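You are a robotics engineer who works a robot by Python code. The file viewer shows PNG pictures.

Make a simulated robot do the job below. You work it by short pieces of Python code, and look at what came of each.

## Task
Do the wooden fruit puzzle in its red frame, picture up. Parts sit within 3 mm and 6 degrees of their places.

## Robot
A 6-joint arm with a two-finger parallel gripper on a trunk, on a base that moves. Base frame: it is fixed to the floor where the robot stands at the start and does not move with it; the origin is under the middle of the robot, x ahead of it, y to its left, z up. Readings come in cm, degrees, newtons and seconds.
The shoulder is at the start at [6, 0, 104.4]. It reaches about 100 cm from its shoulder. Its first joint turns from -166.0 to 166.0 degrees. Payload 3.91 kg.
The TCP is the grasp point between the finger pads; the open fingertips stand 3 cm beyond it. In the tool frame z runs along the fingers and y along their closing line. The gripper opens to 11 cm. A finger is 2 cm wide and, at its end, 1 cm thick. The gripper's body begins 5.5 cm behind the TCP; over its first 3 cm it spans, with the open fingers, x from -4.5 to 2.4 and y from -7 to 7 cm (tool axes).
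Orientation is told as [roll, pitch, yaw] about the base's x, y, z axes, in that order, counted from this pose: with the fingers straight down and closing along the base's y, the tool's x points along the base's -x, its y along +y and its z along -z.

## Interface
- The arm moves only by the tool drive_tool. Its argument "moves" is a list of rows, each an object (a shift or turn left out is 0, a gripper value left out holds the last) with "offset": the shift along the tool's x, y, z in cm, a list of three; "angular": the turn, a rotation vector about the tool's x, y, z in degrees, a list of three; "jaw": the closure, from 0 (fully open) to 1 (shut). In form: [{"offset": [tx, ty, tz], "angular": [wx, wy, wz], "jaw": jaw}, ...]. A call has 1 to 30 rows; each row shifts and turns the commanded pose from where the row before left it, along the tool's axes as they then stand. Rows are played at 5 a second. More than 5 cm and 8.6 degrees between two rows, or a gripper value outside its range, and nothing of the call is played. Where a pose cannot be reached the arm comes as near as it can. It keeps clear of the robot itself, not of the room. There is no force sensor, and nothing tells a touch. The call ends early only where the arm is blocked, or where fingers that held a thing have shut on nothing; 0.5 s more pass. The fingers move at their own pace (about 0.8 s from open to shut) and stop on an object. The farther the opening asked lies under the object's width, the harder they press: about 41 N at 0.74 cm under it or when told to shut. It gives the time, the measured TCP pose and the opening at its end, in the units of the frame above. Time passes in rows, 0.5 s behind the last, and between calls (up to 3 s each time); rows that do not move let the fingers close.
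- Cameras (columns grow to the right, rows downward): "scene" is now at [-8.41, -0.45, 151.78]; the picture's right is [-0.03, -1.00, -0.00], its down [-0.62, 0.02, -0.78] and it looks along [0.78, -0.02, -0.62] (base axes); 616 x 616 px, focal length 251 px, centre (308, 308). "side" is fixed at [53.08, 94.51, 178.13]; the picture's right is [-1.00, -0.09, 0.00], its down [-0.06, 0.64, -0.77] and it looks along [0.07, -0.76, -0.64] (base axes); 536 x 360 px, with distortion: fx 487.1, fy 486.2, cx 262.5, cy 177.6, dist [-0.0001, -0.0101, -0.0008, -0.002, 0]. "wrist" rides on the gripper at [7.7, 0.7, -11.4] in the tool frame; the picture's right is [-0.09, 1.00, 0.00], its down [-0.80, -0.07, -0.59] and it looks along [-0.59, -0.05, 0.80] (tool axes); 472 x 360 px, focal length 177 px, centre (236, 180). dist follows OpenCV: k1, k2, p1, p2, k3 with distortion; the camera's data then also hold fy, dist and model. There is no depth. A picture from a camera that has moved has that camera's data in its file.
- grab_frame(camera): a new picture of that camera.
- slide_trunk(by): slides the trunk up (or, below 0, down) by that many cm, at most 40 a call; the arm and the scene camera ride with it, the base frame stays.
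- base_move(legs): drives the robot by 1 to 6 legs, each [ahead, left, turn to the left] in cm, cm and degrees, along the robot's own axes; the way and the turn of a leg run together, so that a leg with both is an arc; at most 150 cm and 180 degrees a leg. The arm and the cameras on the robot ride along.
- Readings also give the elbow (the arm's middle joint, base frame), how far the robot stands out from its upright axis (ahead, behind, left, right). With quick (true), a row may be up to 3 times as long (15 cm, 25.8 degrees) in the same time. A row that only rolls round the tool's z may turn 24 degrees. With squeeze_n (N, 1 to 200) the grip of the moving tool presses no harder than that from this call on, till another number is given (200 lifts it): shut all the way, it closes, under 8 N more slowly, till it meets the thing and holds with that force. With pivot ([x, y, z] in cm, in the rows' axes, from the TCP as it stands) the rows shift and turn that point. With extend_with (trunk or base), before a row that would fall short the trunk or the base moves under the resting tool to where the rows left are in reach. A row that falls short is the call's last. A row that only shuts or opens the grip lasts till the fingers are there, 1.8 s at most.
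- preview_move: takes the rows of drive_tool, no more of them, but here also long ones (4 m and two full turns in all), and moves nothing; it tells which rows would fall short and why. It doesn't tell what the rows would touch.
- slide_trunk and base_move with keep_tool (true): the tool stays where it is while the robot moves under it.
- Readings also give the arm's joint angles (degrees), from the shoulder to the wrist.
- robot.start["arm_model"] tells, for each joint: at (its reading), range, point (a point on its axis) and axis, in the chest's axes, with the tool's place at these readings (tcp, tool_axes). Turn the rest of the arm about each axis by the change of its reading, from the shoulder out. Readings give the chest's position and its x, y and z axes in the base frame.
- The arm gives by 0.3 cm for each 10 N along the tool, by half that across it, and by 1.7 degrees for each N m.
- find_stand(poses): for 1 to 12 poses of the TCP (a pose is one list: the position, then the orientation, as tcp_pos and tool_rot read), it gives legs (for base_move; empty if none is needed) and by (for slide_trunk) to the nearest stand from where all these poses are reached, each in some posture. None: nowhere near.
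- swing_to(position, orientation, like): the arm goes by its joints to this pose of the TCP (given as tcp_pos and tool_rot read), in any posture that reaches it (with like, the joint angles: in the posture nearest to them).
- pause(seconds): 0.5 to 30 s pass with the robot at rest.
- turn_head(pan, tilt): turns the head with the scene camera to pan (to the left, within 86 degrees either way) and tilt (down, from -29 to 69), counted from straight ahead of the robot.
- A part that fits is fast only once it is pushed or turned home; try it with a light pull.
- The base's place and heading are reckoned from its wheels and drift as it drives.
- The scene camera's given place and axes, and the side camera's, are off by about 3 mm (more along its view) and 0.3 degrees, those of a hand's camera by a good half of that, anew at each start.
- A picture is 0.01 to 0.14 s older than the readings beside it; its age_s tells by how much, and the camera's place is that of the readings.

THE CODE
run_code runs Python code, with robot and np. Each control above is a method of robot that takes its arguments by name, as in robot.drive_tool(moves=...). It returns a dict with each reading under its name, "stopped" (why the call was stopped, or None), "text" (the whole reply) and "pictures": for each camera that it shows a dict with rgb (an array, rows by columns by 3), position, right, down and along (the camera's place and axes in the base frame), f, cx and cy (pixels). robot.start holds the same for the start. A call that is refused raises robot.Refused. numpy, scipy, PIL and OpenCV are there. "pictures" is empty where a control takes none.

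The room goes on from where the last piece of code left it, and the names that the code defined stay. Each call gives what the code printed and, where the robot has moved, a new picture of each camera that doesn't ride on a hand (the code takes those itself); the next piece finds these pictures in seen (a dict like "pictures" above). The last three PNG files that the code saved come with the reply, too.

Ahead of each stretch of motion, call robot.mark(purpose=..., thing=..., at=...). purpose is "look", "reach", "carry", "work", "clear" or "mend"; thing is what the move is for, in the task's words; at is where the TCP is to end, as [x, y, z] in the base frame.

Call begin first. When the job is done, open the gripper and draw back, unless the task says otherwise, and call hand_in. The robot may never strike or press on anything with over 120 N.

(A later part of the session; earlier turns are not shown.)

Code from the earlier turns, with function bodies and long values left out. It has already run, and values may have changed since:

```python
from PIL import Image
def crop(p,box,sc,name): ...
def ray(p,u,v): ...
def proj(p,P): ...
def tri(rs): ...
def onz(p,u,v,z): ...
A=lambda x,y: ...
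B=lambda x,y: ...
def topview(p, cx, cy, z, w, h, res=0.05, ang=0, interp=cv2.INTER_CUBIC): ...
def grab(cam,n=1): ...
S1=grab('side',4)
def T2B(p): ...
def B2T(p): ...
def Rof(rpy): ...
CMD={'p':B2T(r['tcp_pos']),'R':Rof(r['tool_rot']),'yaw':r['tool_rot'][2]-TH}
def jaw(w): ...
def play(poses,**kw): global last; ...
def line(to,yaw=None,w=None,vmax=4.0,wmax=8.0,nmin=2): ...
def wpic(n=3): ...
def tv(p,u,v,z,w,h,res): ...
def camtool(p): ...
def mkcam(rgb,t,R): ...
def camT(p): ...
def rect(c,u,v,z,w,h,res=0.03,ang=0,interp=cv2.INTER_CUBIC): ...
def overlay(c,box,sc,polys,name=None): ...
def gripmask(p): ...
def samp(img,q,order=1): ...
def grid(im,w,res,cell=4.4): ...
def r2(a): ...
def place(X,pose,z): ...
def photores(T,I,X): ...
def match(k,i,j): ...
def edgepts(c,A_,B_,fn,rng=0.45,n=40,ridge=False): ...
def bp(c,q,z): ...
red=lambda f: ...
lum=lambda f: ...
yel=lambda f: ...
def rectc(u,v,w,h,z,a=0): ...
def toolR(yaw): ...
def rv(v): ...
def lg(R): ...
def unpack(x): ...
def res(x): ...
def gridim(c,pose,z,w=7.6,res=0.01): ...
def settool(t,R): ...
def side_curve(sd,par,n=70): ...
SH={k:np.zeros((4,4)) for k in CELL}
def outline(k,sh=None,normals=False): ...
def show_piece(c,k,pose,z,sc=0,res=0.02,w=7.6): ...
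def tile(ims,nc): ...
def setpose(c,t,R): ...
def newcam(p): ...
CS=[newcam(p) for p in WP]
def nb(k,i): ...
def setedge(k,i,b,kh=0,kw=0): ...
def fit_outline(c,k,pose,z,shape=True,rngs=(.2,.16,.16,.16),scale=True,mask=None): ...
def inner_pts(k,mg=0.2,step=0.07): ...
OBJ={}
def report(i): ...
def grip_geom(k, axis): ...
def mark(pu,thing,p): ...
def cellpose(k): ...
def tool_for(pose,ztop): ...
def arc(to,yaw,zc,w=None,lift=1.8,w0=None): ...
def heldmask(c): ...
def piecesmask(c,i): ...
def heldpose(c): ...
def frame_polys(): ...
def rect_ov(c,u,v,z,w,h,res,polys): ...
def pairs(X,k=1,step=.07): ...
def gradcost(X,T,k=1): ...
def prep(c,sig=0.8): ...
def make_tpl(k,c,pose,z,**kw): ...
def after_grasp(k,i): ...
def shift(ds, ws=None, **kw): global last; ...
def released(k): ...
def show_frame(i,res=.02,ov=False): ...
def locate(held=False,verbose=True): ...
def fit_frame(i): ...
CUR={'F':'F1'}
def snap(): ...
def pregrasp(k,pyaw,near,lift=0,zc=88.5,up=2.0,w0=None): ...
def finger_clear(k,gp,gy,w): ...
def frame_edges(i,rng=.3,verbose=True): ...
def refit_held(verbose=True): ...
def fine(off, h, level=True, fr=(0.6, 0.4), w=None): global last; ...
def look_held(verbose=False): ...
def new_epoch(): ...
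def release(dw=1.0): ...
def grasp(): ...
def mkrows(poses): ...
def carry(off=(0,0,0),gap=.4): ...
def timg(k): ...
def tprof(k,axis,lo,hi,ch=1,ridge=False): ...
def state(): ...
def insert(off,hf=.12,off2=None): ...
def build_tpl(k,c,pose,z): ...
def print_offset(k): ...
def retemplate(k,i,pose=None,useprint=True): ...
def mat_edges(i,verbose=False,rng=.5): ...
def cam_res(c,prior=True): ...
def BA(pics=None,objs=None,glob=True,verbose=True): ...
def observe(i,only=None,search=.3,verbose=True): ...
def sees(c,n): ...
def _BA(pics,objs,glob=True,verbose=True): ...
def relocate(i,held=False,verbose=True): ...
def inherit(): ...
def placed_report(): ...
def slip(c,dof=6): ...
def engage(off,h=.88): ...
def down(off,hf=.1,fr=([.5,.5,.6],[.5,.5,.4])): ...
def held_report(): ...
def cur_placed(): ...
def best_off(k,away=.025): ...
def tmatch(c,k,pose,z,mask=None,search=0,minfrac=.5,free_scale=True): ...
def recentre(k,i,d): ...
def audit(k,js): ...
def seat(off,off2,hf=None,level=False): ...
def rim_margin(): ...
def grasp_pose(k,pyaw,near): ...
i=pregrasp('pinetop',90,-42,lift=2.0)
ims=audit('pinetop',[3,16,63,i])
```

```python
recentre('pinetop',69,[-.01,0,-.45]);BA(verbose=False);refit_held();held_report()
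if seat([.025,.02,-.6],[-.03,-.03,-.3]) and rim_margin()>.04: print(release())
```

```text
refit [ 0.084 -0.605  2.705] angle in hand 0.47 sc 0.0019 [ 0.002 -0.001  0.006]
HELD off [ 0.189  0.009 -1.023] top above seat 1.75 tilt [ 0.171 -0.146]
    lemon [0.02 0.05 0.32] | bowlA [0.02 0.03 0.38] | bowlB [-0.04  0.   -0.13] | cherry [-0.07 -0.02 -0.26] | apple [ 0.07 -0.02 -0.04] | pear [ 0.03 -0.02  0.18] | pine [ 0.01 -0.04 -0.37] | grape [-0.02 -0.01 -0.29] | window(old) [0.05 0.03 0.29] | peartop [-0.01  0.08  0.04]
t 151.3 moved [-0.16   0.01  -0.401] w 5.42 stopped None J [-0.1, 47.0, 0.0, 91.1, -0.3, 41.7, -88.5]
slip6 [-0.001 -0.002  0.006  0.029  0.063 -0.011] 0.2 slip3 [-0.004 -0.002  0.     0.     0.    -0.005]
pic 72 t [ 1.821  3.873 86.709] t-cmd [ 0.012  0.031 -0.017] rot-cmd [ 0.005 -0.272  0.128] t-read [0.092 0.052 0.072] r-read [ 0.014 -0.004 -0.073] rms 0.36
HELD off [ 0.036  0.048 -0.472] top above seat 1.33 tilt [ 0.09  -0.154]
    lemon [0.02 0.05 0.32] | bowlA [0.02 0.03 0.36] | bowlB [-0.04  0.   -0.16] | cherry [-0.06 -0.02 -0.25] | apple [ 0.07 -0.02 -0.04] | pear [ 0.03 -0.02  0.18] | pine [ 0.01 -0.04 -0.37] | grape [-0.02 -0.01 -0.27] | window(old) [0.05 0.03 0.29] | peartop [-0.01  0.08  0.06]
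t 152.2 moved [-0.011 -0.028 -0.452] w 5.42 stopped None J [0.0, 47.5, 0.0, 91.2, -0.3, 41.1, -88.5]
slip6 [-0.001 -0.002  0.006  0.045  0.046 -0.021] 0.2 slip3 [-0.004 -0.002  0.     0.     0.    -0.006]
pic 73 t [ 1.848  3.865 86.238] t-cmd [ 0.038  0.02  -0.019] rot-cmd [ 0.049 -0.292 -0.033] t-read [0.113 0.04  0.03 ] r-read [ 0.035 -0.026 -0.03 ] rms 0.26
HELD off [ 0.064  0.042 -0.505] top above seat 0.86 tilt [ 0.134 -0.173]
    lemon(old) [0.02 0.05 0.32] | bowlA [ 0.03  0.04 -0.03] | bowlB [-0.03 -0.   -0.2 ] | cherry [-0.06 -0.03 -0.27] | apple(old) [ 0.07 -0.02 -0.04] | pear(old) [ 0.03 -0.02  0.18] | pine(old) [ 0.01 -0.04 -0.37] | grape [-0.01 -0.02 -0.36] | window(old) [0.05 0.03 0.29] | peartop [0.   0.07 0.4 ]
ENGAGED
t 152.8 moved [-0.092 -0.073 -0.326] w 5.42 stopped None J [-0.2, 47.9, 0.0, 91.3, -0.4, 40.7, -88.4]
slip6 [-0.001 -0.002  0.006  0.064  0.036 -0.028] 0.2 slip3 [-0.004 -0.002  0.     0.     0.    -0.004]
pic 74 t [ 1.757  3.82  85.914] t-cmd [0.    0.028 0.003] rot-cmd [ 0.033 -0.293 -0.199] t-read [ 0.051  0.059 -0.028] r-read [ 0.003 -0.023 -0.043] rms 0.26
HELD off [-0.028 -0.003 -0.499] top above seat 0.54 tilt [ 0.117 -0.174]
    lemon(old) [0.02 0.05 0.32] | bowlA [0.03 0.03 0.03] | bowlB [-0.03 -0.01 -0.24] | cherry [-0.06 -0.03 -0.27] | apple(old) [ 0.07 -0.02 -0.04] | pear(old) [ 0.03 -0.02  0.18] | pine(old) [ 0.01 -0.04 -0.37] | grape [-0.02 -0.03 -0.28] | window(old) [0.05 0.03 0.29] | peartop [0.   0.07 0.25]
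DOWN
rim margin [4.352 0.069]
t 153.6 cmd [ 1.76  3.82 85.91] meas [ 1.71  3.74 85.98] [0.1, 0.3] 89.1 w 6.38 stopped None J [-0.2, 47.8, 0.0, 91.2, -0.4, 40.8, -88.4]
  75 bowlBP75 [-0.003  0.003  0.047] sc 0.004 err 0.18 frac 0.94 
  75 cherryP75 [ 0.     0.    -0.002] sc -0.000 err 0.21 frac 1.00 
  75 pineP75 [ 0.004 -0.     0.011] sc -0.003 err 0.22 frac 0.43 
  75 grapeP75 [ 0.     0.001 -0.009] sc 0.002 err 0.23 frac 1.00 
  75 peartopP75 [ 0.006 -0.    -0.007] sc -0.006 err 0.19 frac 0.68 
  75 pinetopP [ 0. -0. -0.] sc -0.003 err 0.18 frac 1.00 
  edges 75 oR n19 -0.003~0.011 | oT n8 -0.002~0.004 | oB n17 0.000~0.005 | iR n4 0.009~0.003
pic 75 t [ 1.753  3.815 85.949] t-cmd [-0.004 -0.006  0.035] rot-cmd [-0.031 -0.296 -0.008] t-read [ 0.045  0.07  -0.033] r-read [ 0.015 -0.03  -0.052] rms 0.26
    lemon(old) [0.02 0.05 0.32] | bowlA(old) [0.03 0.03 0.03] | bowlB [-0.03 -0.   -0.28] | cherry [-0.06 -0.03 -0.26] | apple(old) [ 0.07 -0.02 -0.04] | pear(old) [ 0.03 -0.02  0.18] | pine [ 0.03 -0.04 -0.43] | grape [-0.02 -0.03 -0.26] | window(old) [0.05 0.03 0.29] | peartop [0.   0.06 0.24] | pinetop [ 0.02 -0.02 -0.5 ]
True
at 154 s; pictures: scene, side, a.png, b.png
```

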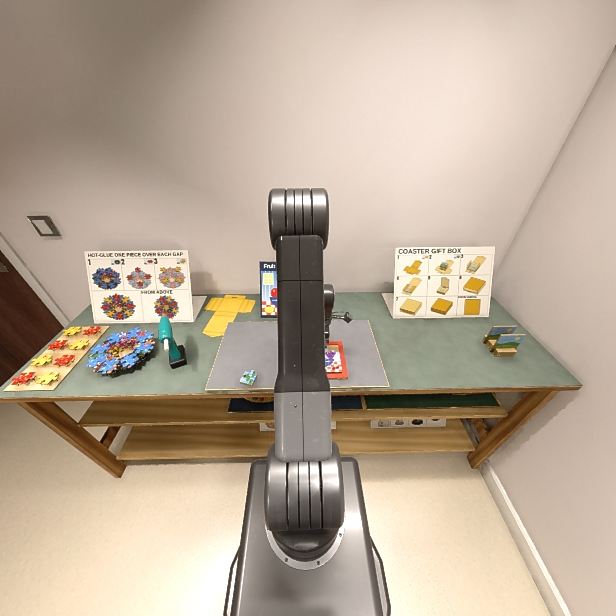

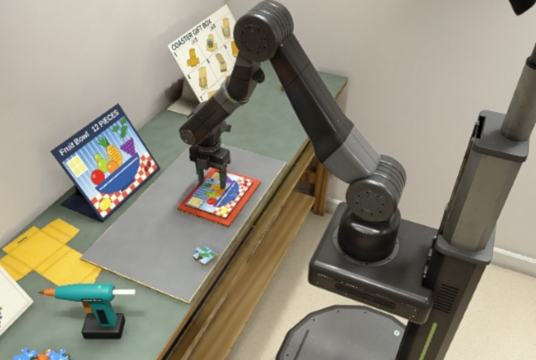

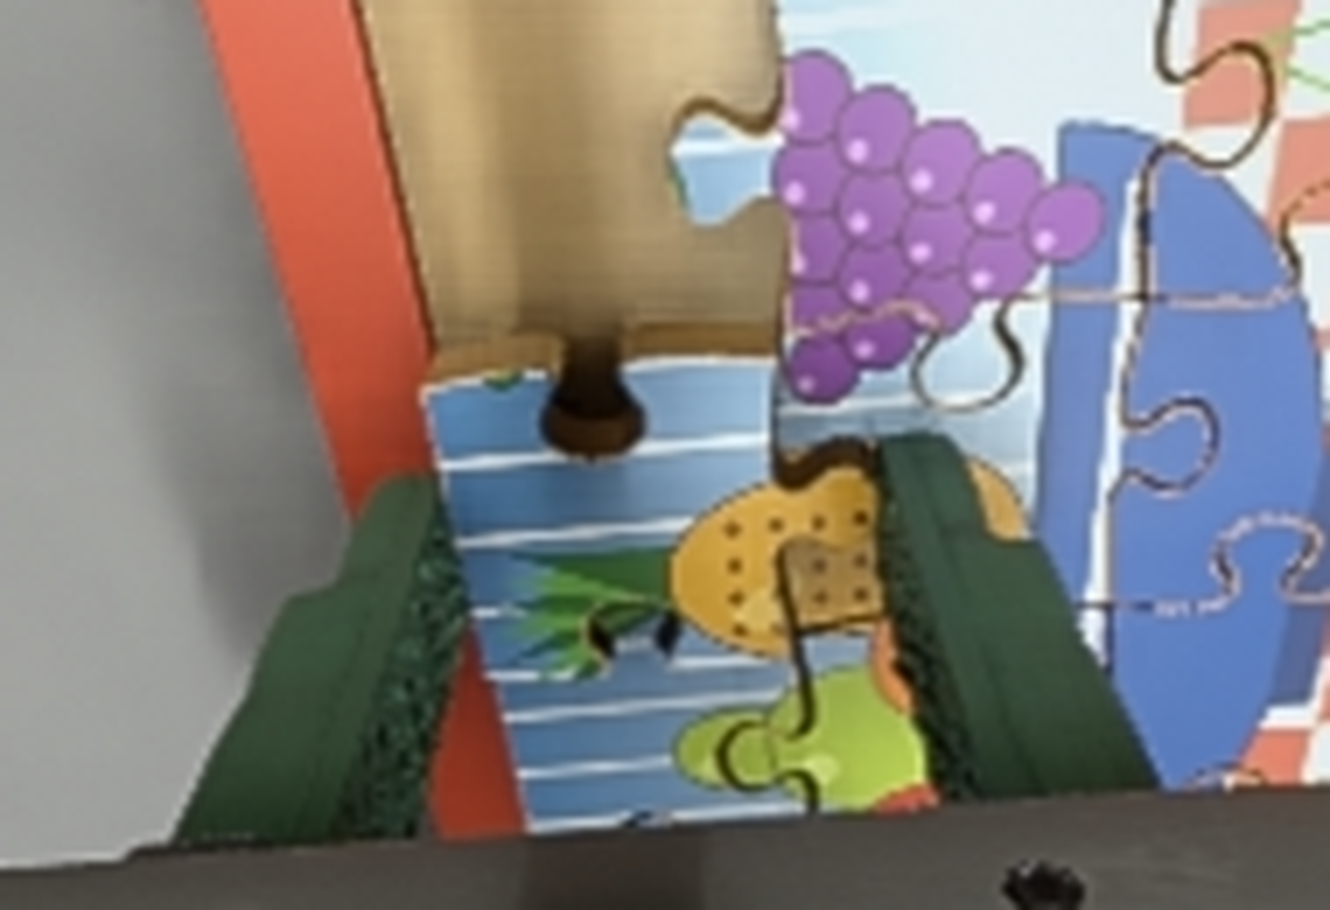

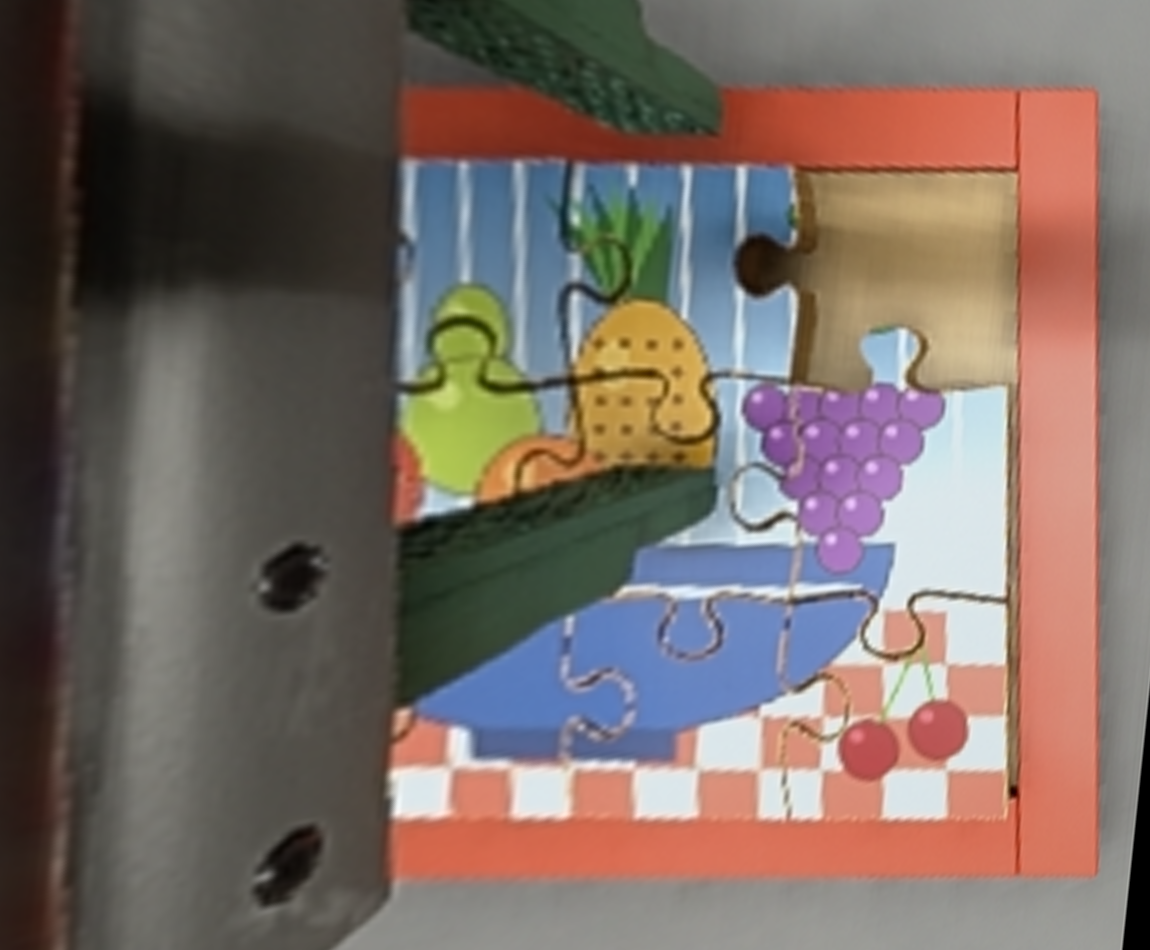

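```python
i=pregrasp('leaf',90,-16,lift=2.0)
ims=audit('leaf',[1,16,69,i]);ims.append(grasp());Image.fromarray(tile(ims,3)).save('c.png')
carry(best_off('leaf'));Image.fromarray(show_frame(len(CS)-1)).save('b.png');off=best_off('leaf')
```

```text
t 157.6 rows 16 cmd [-22.88  -7.7   86.77] -15.8 meas [-22.85  -7.69  86.78] [0.1, 0.1] -15.7 w 5.8 stopped None J [-35.0, 41.5, 0.0, 104.5, 0.3, 34.0, 50.6]
  76 leaf [ 0.001  0.007 -0.218] sc 0.001 err 0.19 frac 1.00 
  76 bowlAP75 [-0.006  0.015  0.226] sc 0.015 err 0.26 frac 0.48 
  76 bowlBP75 [-0.001 -0.01  -0.159] sc 0.003 err 0.29 frac 0.92 
  76 cherryP75 [-0.013 -0.009 -0.787] sc 0.004 err 0.26 frac 1.00 
  76 grapeP75 [-0.035  0.032  1.444] sc -0.018 err 0.32 frac 0.45 
  edges 76 oL n2 0.002~0.009
pic 76 t [-22.892  -7.749  86.728] t-cmd [-0.013 -0.053 -0.045] rot-cmd [-0.054  0.116  0.26 ] t-read [-0.021 -0.116  0.024] r-read [-0.006 -0.04   0.088] rms 0.36
    lemon(old) [0.02 0.05 0.32] | bowlA [0.02 0.03 0.27] | bowlB [-0.03 -0.01 -0.3 ] | cherry [-0.06 -0.03 -0.38] | apple(old) [ 0.07 -0.02 -0.04] | pear(old) [ 0.03 -0.02  0.18] | pine [ 0.03 -0.04 -0.43] | grape [-0.02 -0.02 -0.27] | window(old) [0.05 0.03 0.29] | peartop [0.   0.06 0.24] | pinetop [ 0.02 -0.02 -0.5 ]
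audit 1 [-0.028  0.023] -0.14 cam dir [-16.696  12.29 ]
audit 16 [0.    0.001] 0.01 cam dir [4.04  4.946]
audit 69 [-0.023 -0.039] 0.02 cam dir [ -4.649 -14.743]
audit 76 [ 0.011 -0.018] -0.13 cam dir [ 7.679 -0.719]
span 4.502944446479802 [(np.float64(8.01), 'frame'), (np.float64(9.91), 'lemonP75')]
t 160.3 rows 3 cmd [-22.88  -7.7   84.77] -15.8 meas [-22.9   -7.64  84.8 ] [0.2, 0.1] -16.0 w 4.41 stopped None J [-34.9, 44.1, 0.0, 104.7, 0.3, 30.9, 51.1]
pic 77 t [-22.904  -7.735  84.848] t-cmd [-0.024 -0.04   0.075] rot-cmd [ 0.008  0.257 -0.193] t-read [-0.002 -0.062  0.063] r-read [-0.005  0.024 -0.016] rms 0.47
held tpl [-0.012 -0.07  -0.31 ] 0.21 outline [-0.026 -0.079 -0.629] sc 0.0019 e 0.016
in tool [ 0.225 -0.104  2.755]
refit [ 0.219 -0.11   2.755] angle in hand -0.12 sc -0.0090 [ 0.002 -0.004  0.111]
best off leaf [ 0.031 -0.017 -0.196] worst 0.037
t 164.5 rows 16 cmd [ 6.1   4.32 87.03] 90.0 meas [ 6.03  4.25 87.05] [0.2, 0.5] 90.0 w 4.41 stopped None J [4.9, 47.5, 0.0, 88.8, -0.7, 43.8, -94.1]
slip6 [ 0.003 -0.004  0.013  0.423  0.055 -0.207] 0.3 slip3 [-0.003 -0.002  0.     0.     0.    -0.06 ]
  78 bowlBP75 [-0.003  0.008 -0.286] sc 0.009 err 0.21 frac 0.80 
  78 cherryP75 [-0.001  0.001  0.179] sc 0.000 err 0.17 frac 1.00 
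  78 grapeP75 [ 0.002 -0.013 -0.236] sc -0.005 err 0.23 frac 0.55 
  78 pinetopP [-0.001 -0.002 -0.019] sc -0.005 err 0.19 frac 0.49 
  edges 78 oT n4 0.000~0.004 | oB n12 -0.002~0.006
pic 78 t [ 6.189  4.285 87.129] t-cmd [ 0.089 -0.033  0.102] rot-cmd [-0.268 -0.482 -0.046] t-read [0.111 0.043 0.024] r-read [-0.03  -0.042 -0.022] rms 0.27
G {'he': [0.16, 0.096, -0.206, -0.038, 0.069, 0.056], 'mat': 82.105, 'rim': 81.839, 'in': 82.682, 'fr': [-0.304, 0.026, 0.06, 21.091, 16.673, 17.721, 13.299]} rms 0.43
refit [ 0.23  -0.111  2.738] angle in hand -0.14 sc -0.0094 [ 0.002 -0.004  0.119]
HELD off [ 0.141 -0.053 -0.249] top above seat 1.71 tilt [-0.021 -0.419]
    lemon(old) [0.02 0.05 0.32] | bowlA [0.02 0.02 0.2 ] | bowlB [-0.03 -0.01 -0.42] | cherry [-0.06 -0.03 -0.41] | apple(old) [ 0.07 -0.02 -0.04] | pear(old) [ 0.03 -0.02  0.18] | pine [ 0.03 -0.04 -0.44] | grape [-0.02 -0.03 -0.34] | window(old) [0.05 0.03 0.28] | peartop [0.   0.06 0.23] | pinetop [ 0.02 -0.02 -0.51]
best off leaf [ 0.03  -0.019 -0.198] worst 0.035
at 165 s; pictures: scene, side, c.png, a.png, b.png
```

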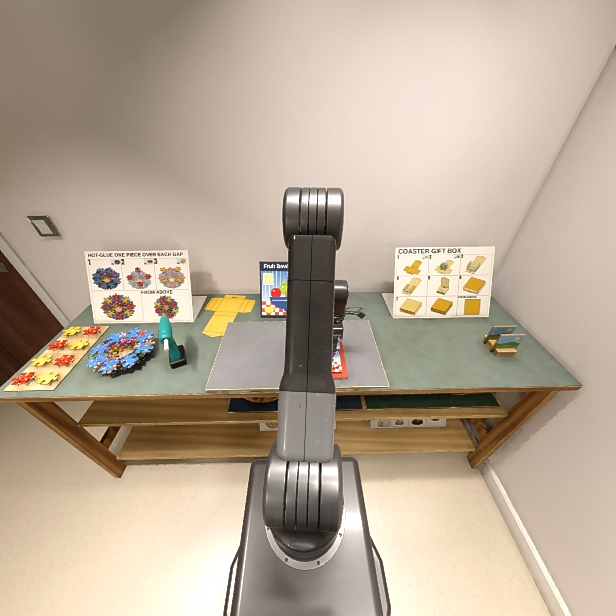

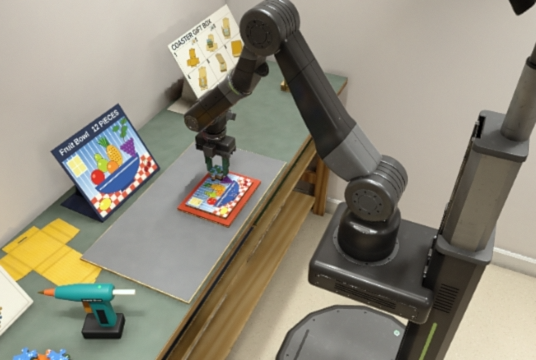

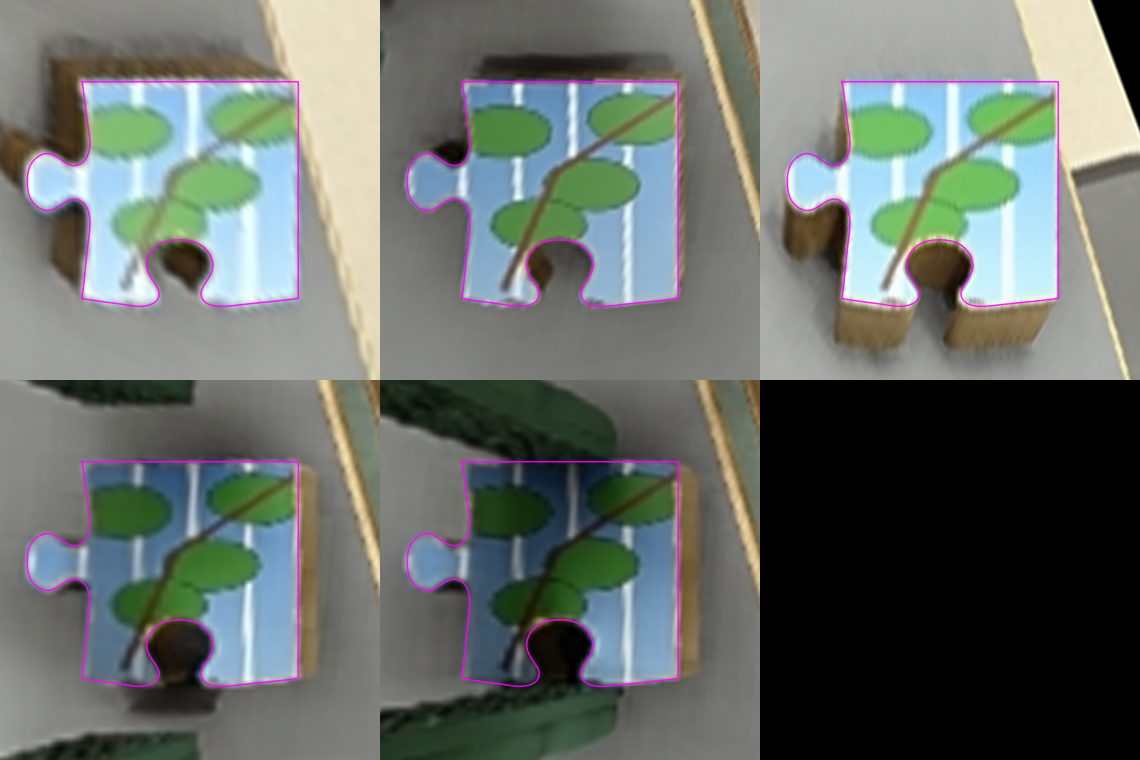

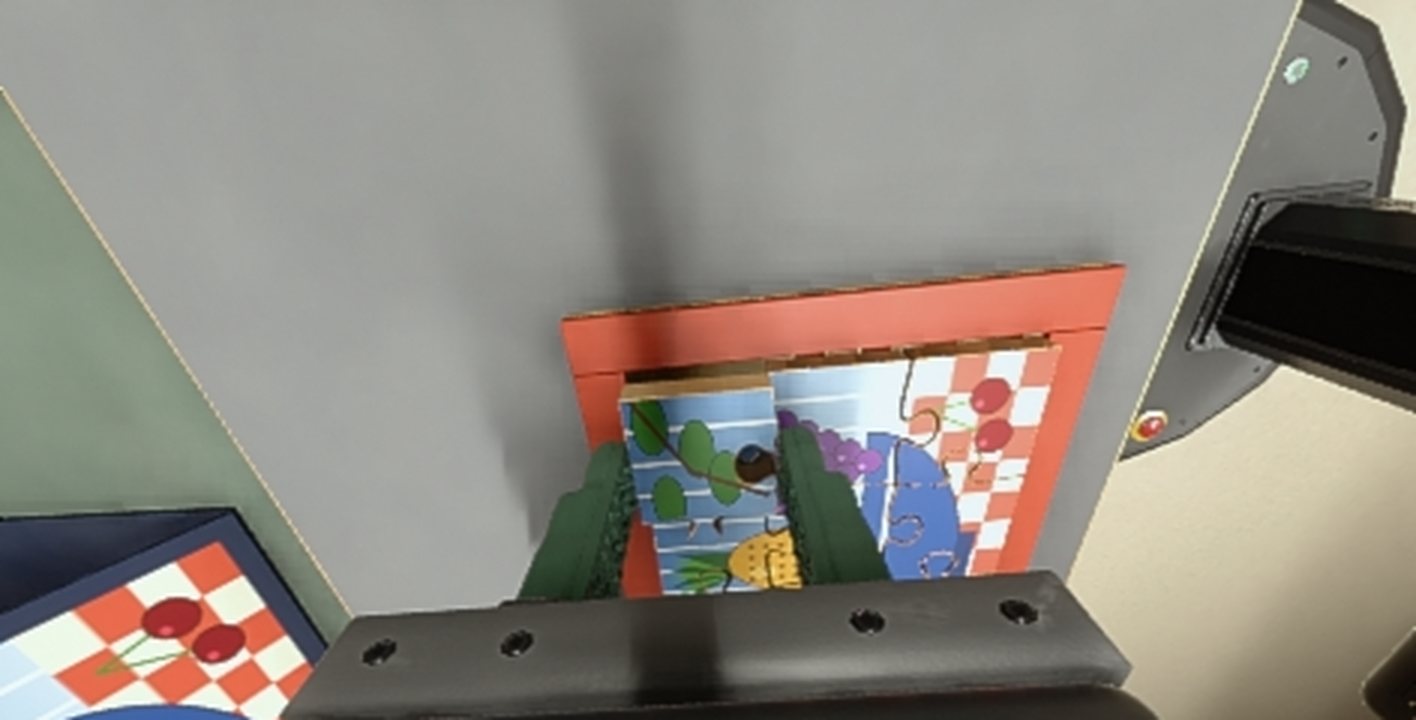

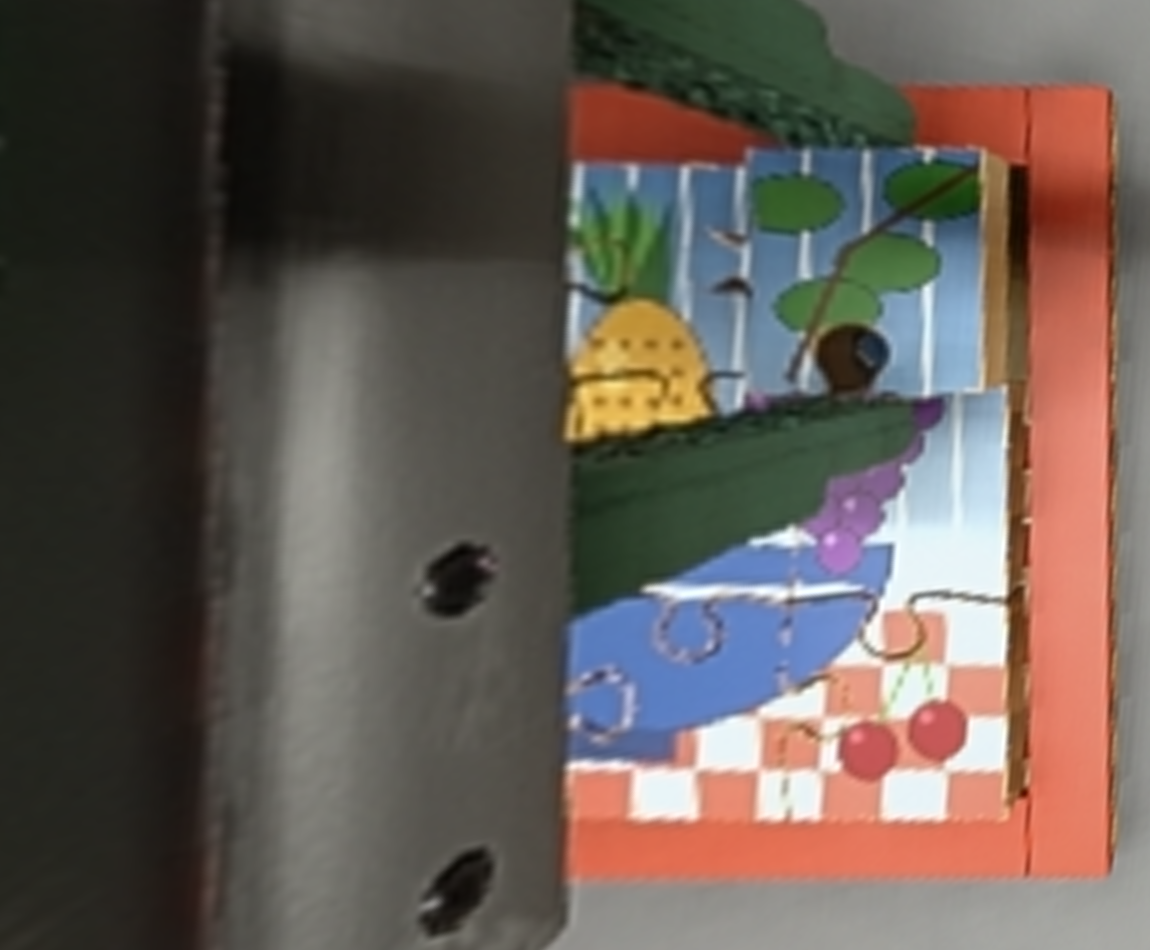

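```python
if seat([.045,-.015,-.2],[-.045,-.04,-.2]) and rim_margin()>.04: print(release())
```

```text
t 165.2 moved [-0.096  0.038 -0.359] w 4.41 stopped None J [4.7, 48.0, 0.0, 88.7, -0.7, 43.4, -93.8]
slip6 [ 0.    -0.003  0.009  0.42   0.106 -0.194] 0.31 slip3 [-0.003 -0.002  0.     0.     0.    -0.056]
pic 79 t [ 5.996  4.372 86.747] t-cmd [-0.085  0.058 -0.021] rot-cmd [-0.263 -0.485 -0.043] t-read [0.038 0.046 0.063] r-read [-0.037 -0.037 -0.038] rms 0.25
HELD off [-0.04   0.043 -0.242] top above seat 1.33 tilt [-0.015 -0.424]
    lemon(old) [0.02 0.05 0.32] | bowlA [0.02 0.02 0.2 ] | bowlB [-0.03 -0.01 -0.45] | cherry [-0.06 -0.03 -0.33] | apple(old) [ 0.07 -0.02 -0.04] | pear(old) [ 0.03 -0.02  0.18] | pine [ 0.03 -0.04 -0.44] | grape [-0.02 -0.03 -0.39] | window(old) [0.05 0.03 0.28] | peartop [0.   0.06 0.23] | pinetop [ 0.02 -0.02 -0.57]
t 166.0 moved [ 0.085 -0.058 -0.449] w 4.41 stopped None J [4.8, 48.5, 0.0, 88.6, -0.7, 43.0, -94.0]
slip6 [ 0.004 -0.004  0.016  0.503  0.063 -0.233] 0.31 slip3 [-0.003 -0.002  0.     0.     0.    -0.057]
pic 80 t [ 6.107  4.431 86.356] t-cmd [0.026 0.117 0.058] rot-cmd [-0.306 -0.516  0.071] t-read [0.    0.002 0.046] r-read [ 0.011 -0.019 -0.025] rms 0.15
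HELD off [ 0.072  0.101 -0.169] top above seat 0.94 tilt [-0.058 -0.454]
    lemon(old) [0.02 0.05 0.32] | bowlA(old) [0.02 0.02 0.2 ] | bowlB [-0.05 -0.   -0.54] | cherry [-0.09 -0.03 -0.06] | apple(old) [ 0.07 -0.02 -0.04] | pear(old) [ 0.03 -0.02  0.18] | pine(old) [ 0.03 -0.04 -0.44] | grape [ 0.02 -0.02 -1.9 ] | window(old) [0.05 0.03 0.28] | peartop(old) [0.   0.06 0.23] | pinetop [0.03 0.04 0.46]
ENGAGED
t 166.7 moved [-0.117 -0.14  -0.435] w 4.41 stopped None J [4.6, 48.9, 0.0, 89.2, -0.8, 42.1, -93.7]
slip6 [ 0.    -0.003  0.008  0.397  0.106 -0.187] 0.31 slip3 [-0.003 -0.002  0.     0.     0.    -0.056]
pic 81 t [ 5.973  4.179 85.855] t-cmd [-0.017 -0.112 -0.065] rot-cmd [-0.313 -0.492 -0.039] t-read [-0.     0.089 -0.072] r-read [-0.005 -0.022 -0.023] rms 0.22
HELD off [-0.063 -0.152 -0.238] top above seat 0.44 tilt [-0.066 -0.431]
    lemon(old) [0.02 0.05 0.32] | bowlA(old) [0.02 0.02 0.2 ] | bowlB [-0.02 -0.   -0.8 ] | cherry [-0.05 -0.03 -0.22] | apple(old) [ 0.07 -0.02 -0.04] | pear(old) [ 0.03 -0.02  0.18] | pine(old) [ 0.03 -0.04 -0.44] | grape [-0.   -0.1  -0.86] | window(old) [0.05 0.03 0.28] | peartop(old) [0.   0.06 0.23] | pinetop [-0.01 -0.05 -0.9 ]
DOWN
rim margin [0.149 0.218]
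t 167.3 cmd [ 5.97  4.18 85.85] meas [ 5.96  4.1  85.97] [0.3, 0.5] 90.0 w 5.4 stopped None J [4.7, 48.8, 0.0, 89.1, -0.7, 42.2, -93.8]
  82 bowlBP82 [-0.012  0.005  0.064] sc 0.010 err 0.19 frac 0.59 
  82 cherryP82 [0. 0. 0.] sc -0.000 err 0.17 frac 1.00 
  82 grapeP82 [ 0.     0.004 -0.039] sc 0.005 err 0.27 frac 0.48 
  82 pinetopP82 [ 0.004  0.    -0.016] sc -0.011 err 0.18 frac 0.71 
  82 leafP [0.    0.001 0.   ] sc -0.004 err 0.20 frac 1.00 
  edges 82 oT n3 -0.004~0.004 | oB n11 0.000~0.005
pic 82 t [ 5.991  4.153 85.879] t-cmd [ 0.018 -0.026  0.024] rot-cmd [-0.348 -0.479  0.009] t-read [-0.     0.076 -0.073] r-read [-0.006 -0.016 -0.016] rms 0.26
    lemon(old) [0.02 0.05 0.32] | bowlA(old) [0.02 0.02 0.2 ] | bowlB [-0.01 -0.   -0.73] | cherry [-0.04 -0.04 -0.27] | apple(old) [ 0.07 -0.02 -0.04] | pear(old) [ 0.03 -0.02  0.18] | pine(old) [ 0.03 -0.04 -0.44] | grape [-0.   -0.13 -0.51] | window(old) [0.05 0.03 0.28] | peartop(old) [0.   0.06 0.23] | pinetop [-0.   -0.06 -1.12] | leaf [-0.02 -0.19 -0.28]
False
at 167 s; pictures: scene, side, a.png, b.png
```

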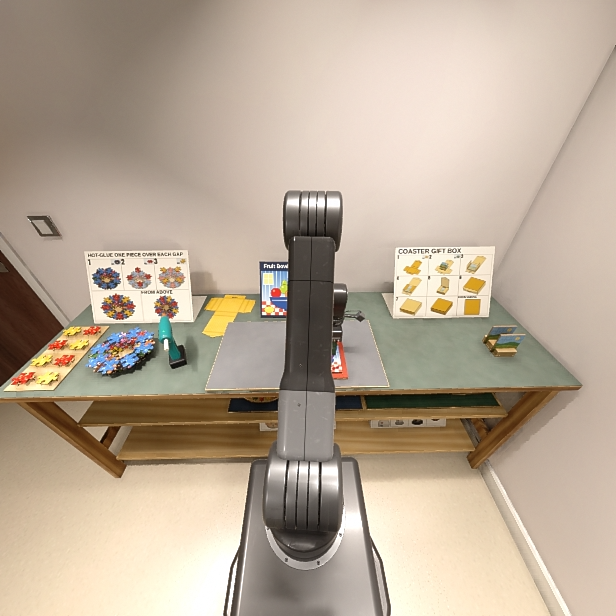

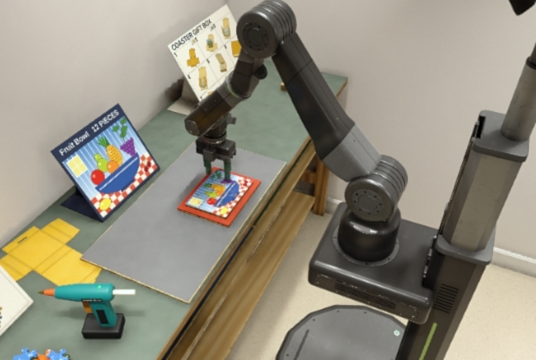

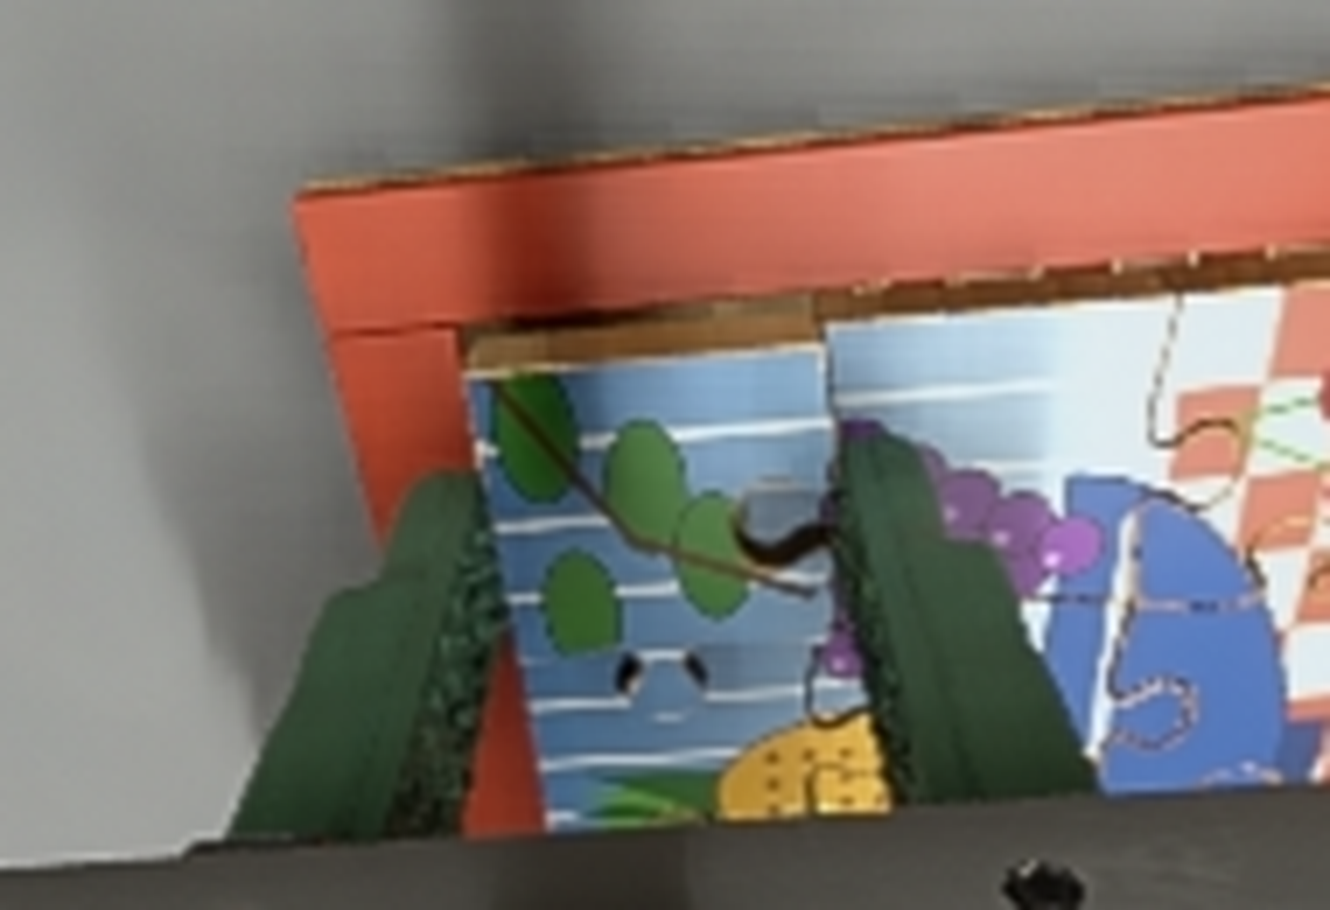

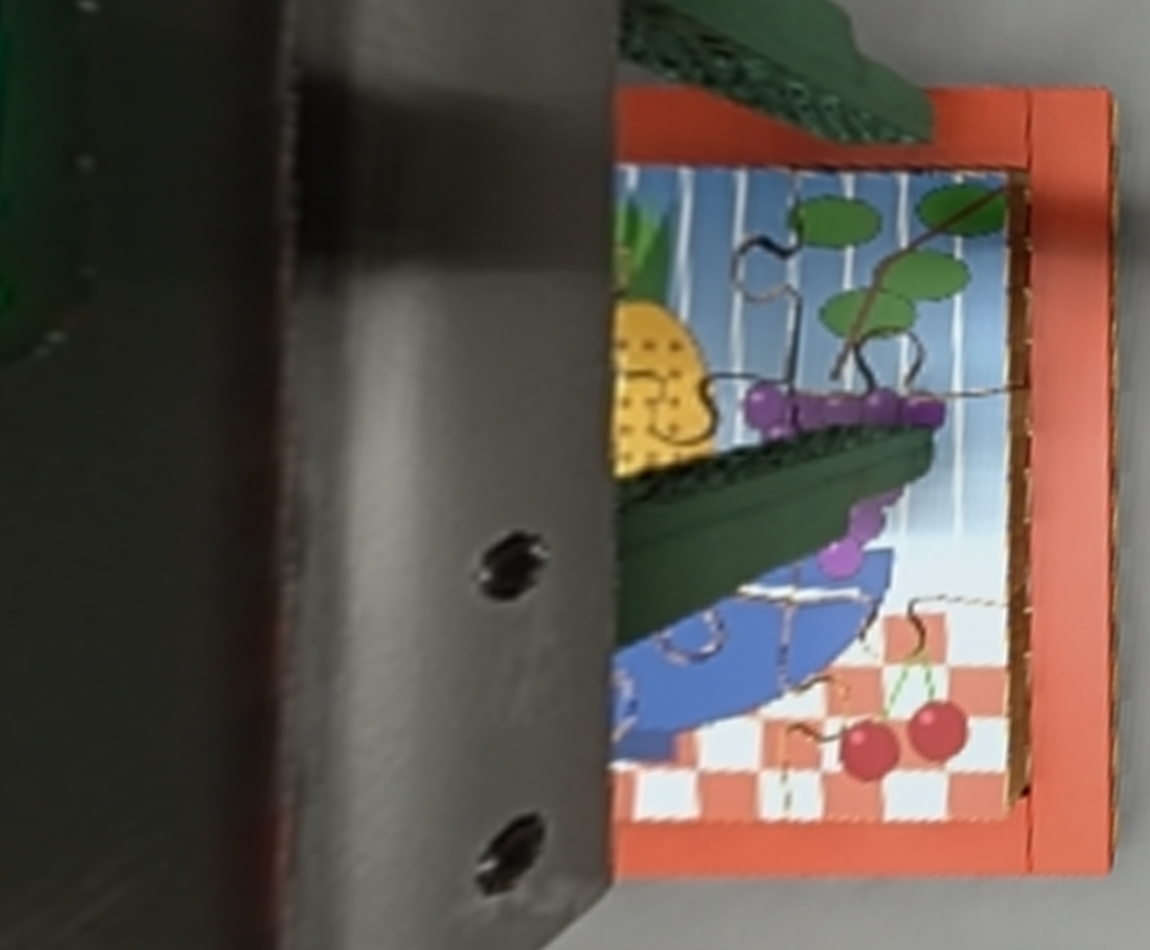

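```python
p=CMD['p'].copy();y=CMD['yaw'];to=np.array([1.5,.6,96.])
mark('clear','wooden fruit puzzle',to)
ps=[[p[0],p[1],p[2]+.8,y,None],[p[0],p[1],p[2]+2.4,y,None]]+[list(p[:2]+(to-p)[:2]*a)+[p[2]+2.4+(to[2]-p[2]-2.4)*b,90,11] for a,b in((.2,.35),(.55,.68),(.87,.92),(1,1))]
new_epoch();OBJ['F2']={'k':None,'pose':OBJ['F1']['pose'].copy(),'lvl':'rim','from':-2,'to':-1};CUR['F']='F2'
play(ps);i=locate();BA();placed_report();print(OBJ['F0']['pose'],OBJ['F1']['pose'],OBJ['F2']['pose'])
crop(CS[i],(0,0,472,240),3,'a.png');Image.fromarray(show_frame(i)).save('b.png')
```

```text
t 168.9 rows 6 cmd [ 1.5  0.6 96. ] 90.0 meas [ 1.48  0.55 95.9 ] [-0.4, -0.4] 90.0 w 10.94 stopped None J [-0.1, 34.3, 0.0, 94.4, 0.5, 50.9, -89.9]
  83 lemonP83 [ 0.004  0.001 -0.01 ] sc -0.012 err 0.25 frac 1.00 
  83 bowlAP83 [-0.     0.001  0.001] sc 0.001 err 0.25 frac 1.00 
  83 bowlBP83 [-0.002  0.002  0.014] sc 0.003 err 0.24 frac 1.00 
  83 cherryP83 [-0.003  0.001 -0.005] sc 0.005 err 0.17 frac 1.00 
  83 appleP83 [ 0.018  0.002 -0.011] sc -0.025 err 0.30 frac 1.00 
  83 pearP83 [ 0.001 -0.003 -0.005] sc -0.005 err 0.24 frac 1.00 
  83 pineP83 [ 0.001 -0.002 -0.008] sc -0.006 err 0.22 frac 1.00 
  83 grapeP83 [ 0.  0. -0.] sc 0.000 err 0.20 frac 1.00 
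  83 windowP83 [0.006 0.008 0.01 ] sc -0.014 err 0.28 frac 1.00 
  83 peartopP83 [ 0.006 -0.001  0.002] sc -0.010 err 0.27 frac 1.00 
  83 pinetopP83 [-0.    -0.    -0.007] sc -0.007 err 0.22 frac 1.00 
  83 leafP83 [0. 0. 0.] sc -0.000 err 0.21 frac 1.00 
  edges 83 oR n19 -0.006~0.011 | oT n25 0.001~0.006 | oL n19 0.002~0.007 | oB n18 -0.002~0.009
pic 83 t [ 1.592  0.582 95.79 ] t-cmd [ 0.092 -0.018 -0.21 ] rot-cmd [ 0.366  0.416 -0.057] t-read [ 0.047  0.027 -0.085] r-read [ 0.025  0.009 -0.03 ] rms 0.29
G {'he': [0.161, 0.096, -0.21, -0.036, 0.072, 0.064], 'mat': 82.109, 'rim': 81.844, 'in': 82.686, 'fr': [-0.307, 0.021, 0.048, 21.092, 16.674, 17.721, 13.3]} rms 0.42
    lemon [0.02 0.05 0.58] | bowlA [ 0.03  0.03 -0.27] | bowlB [-0.03 -0.02 -0.46] | cherry [-0.06 -0.04 -0.31] | apple [ 0.05 -0.05  0.45] | pear [ 0.03 -0.02  0.36] | pine [ 0.01 -0.03 -0.47] | grape [-0.   -0.14 -0.72] | window [ 0.01 -0.01  0.19] | peartop [ 0.01  0.08 -0.06] | pinetop [ 0.   -0.06 -1.29] | leaf [-0.02 -0.19 -0.28]
[-0.199  0.27  -0.542] [-0.306  0.018  0.043] [-0.352  0.003  0.094]
at 169 s; pictures: scene, side, a.png, b.png
```

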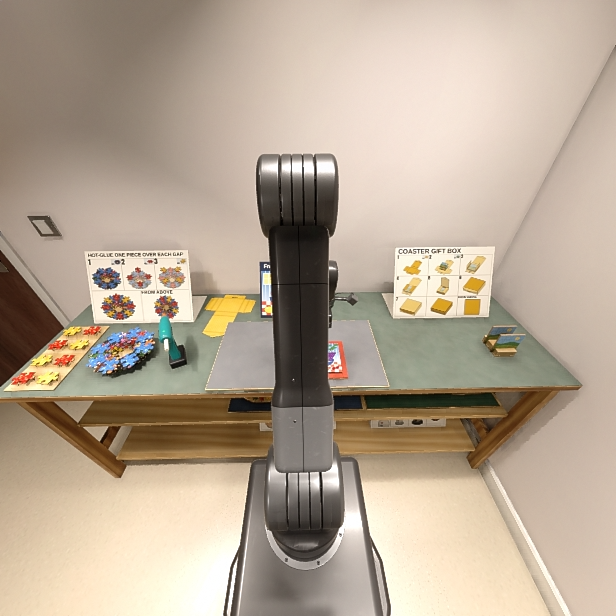

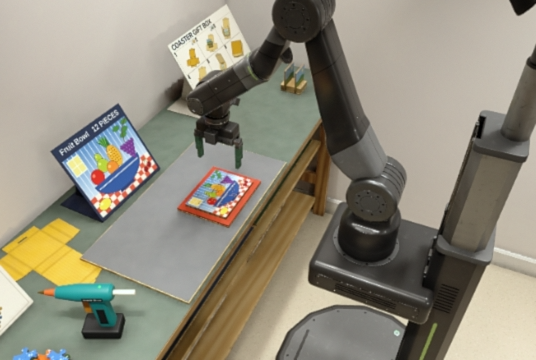

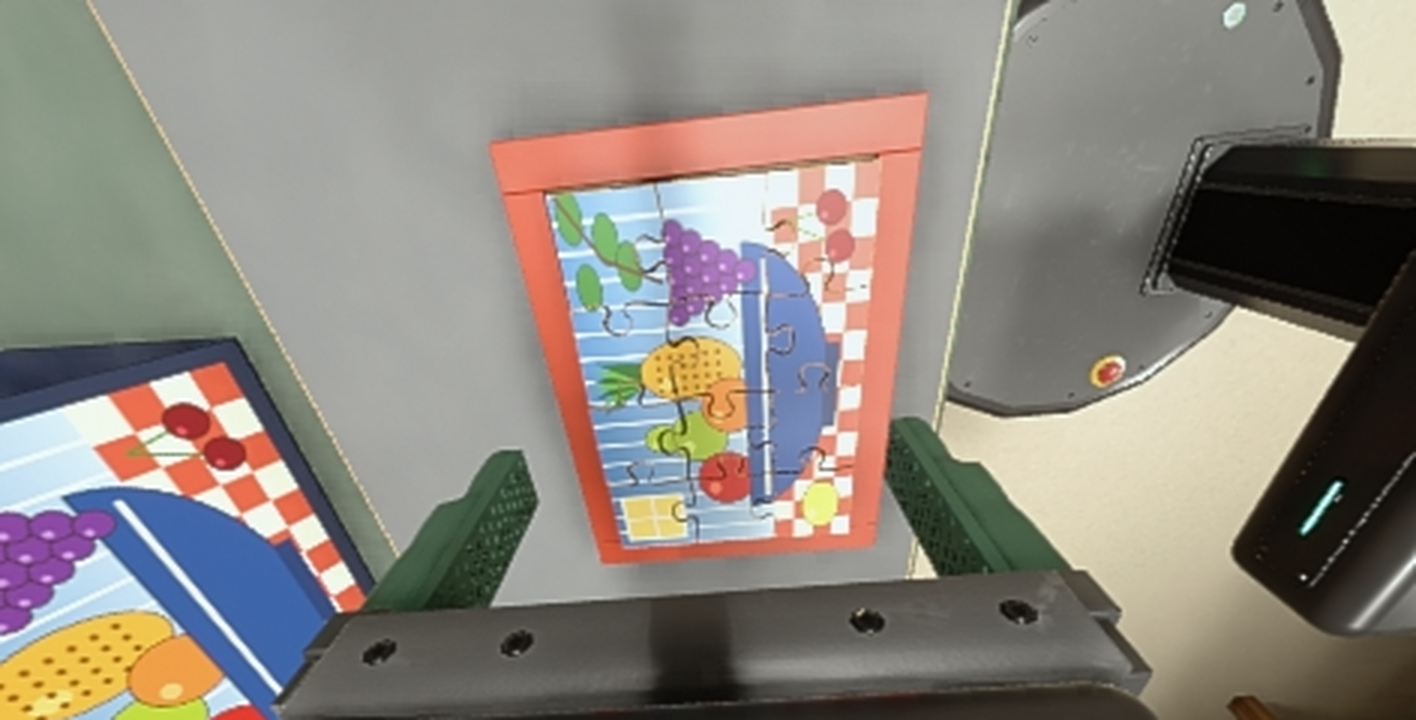

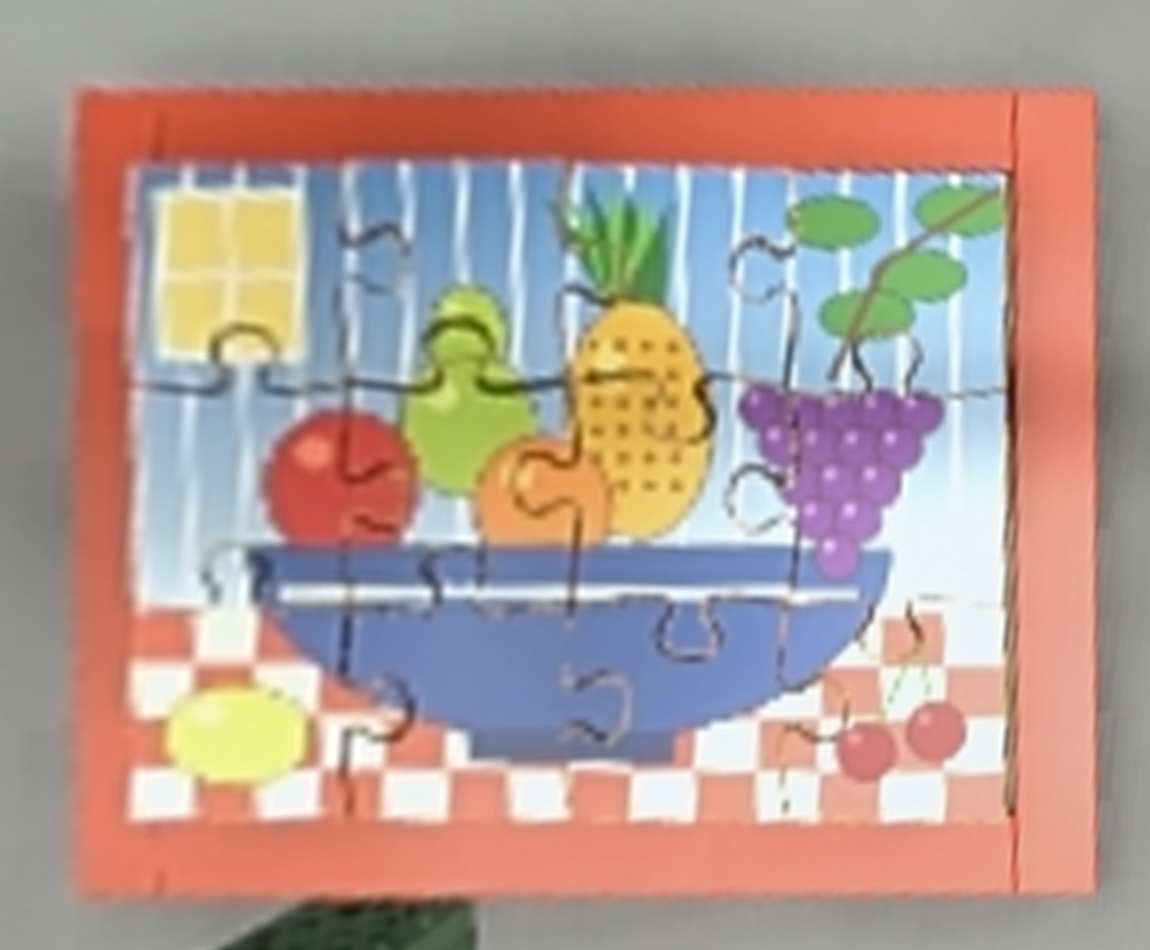

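```python
to=[1.5,-8,104];mark('clear','wooden fruit puzzle',to);play(line(to,90,None,vmax=3.5))
S9=grab('side',3)
Image.fromarray(np.hstack([overlay(q,(0,0,360,360),2.2,[]) for q in(S1,S9)])).save('a.png')
i=snap();Image.fromarray(show_frame(i,.025)).save('b.png')
```

```text
t 170.3 rows 5 cmd [  1.5  -8.  104. ] 90.0 meas [  1.4   -7.85 104.11] [0.1, 0.1] 90.1 w 10.94 stopped None J [-0.6, 17.4, 0.0, 102.6, -0.1, 60.1, -89.0]
at 170 s; pictures: scene, side, a.png, b.png
```

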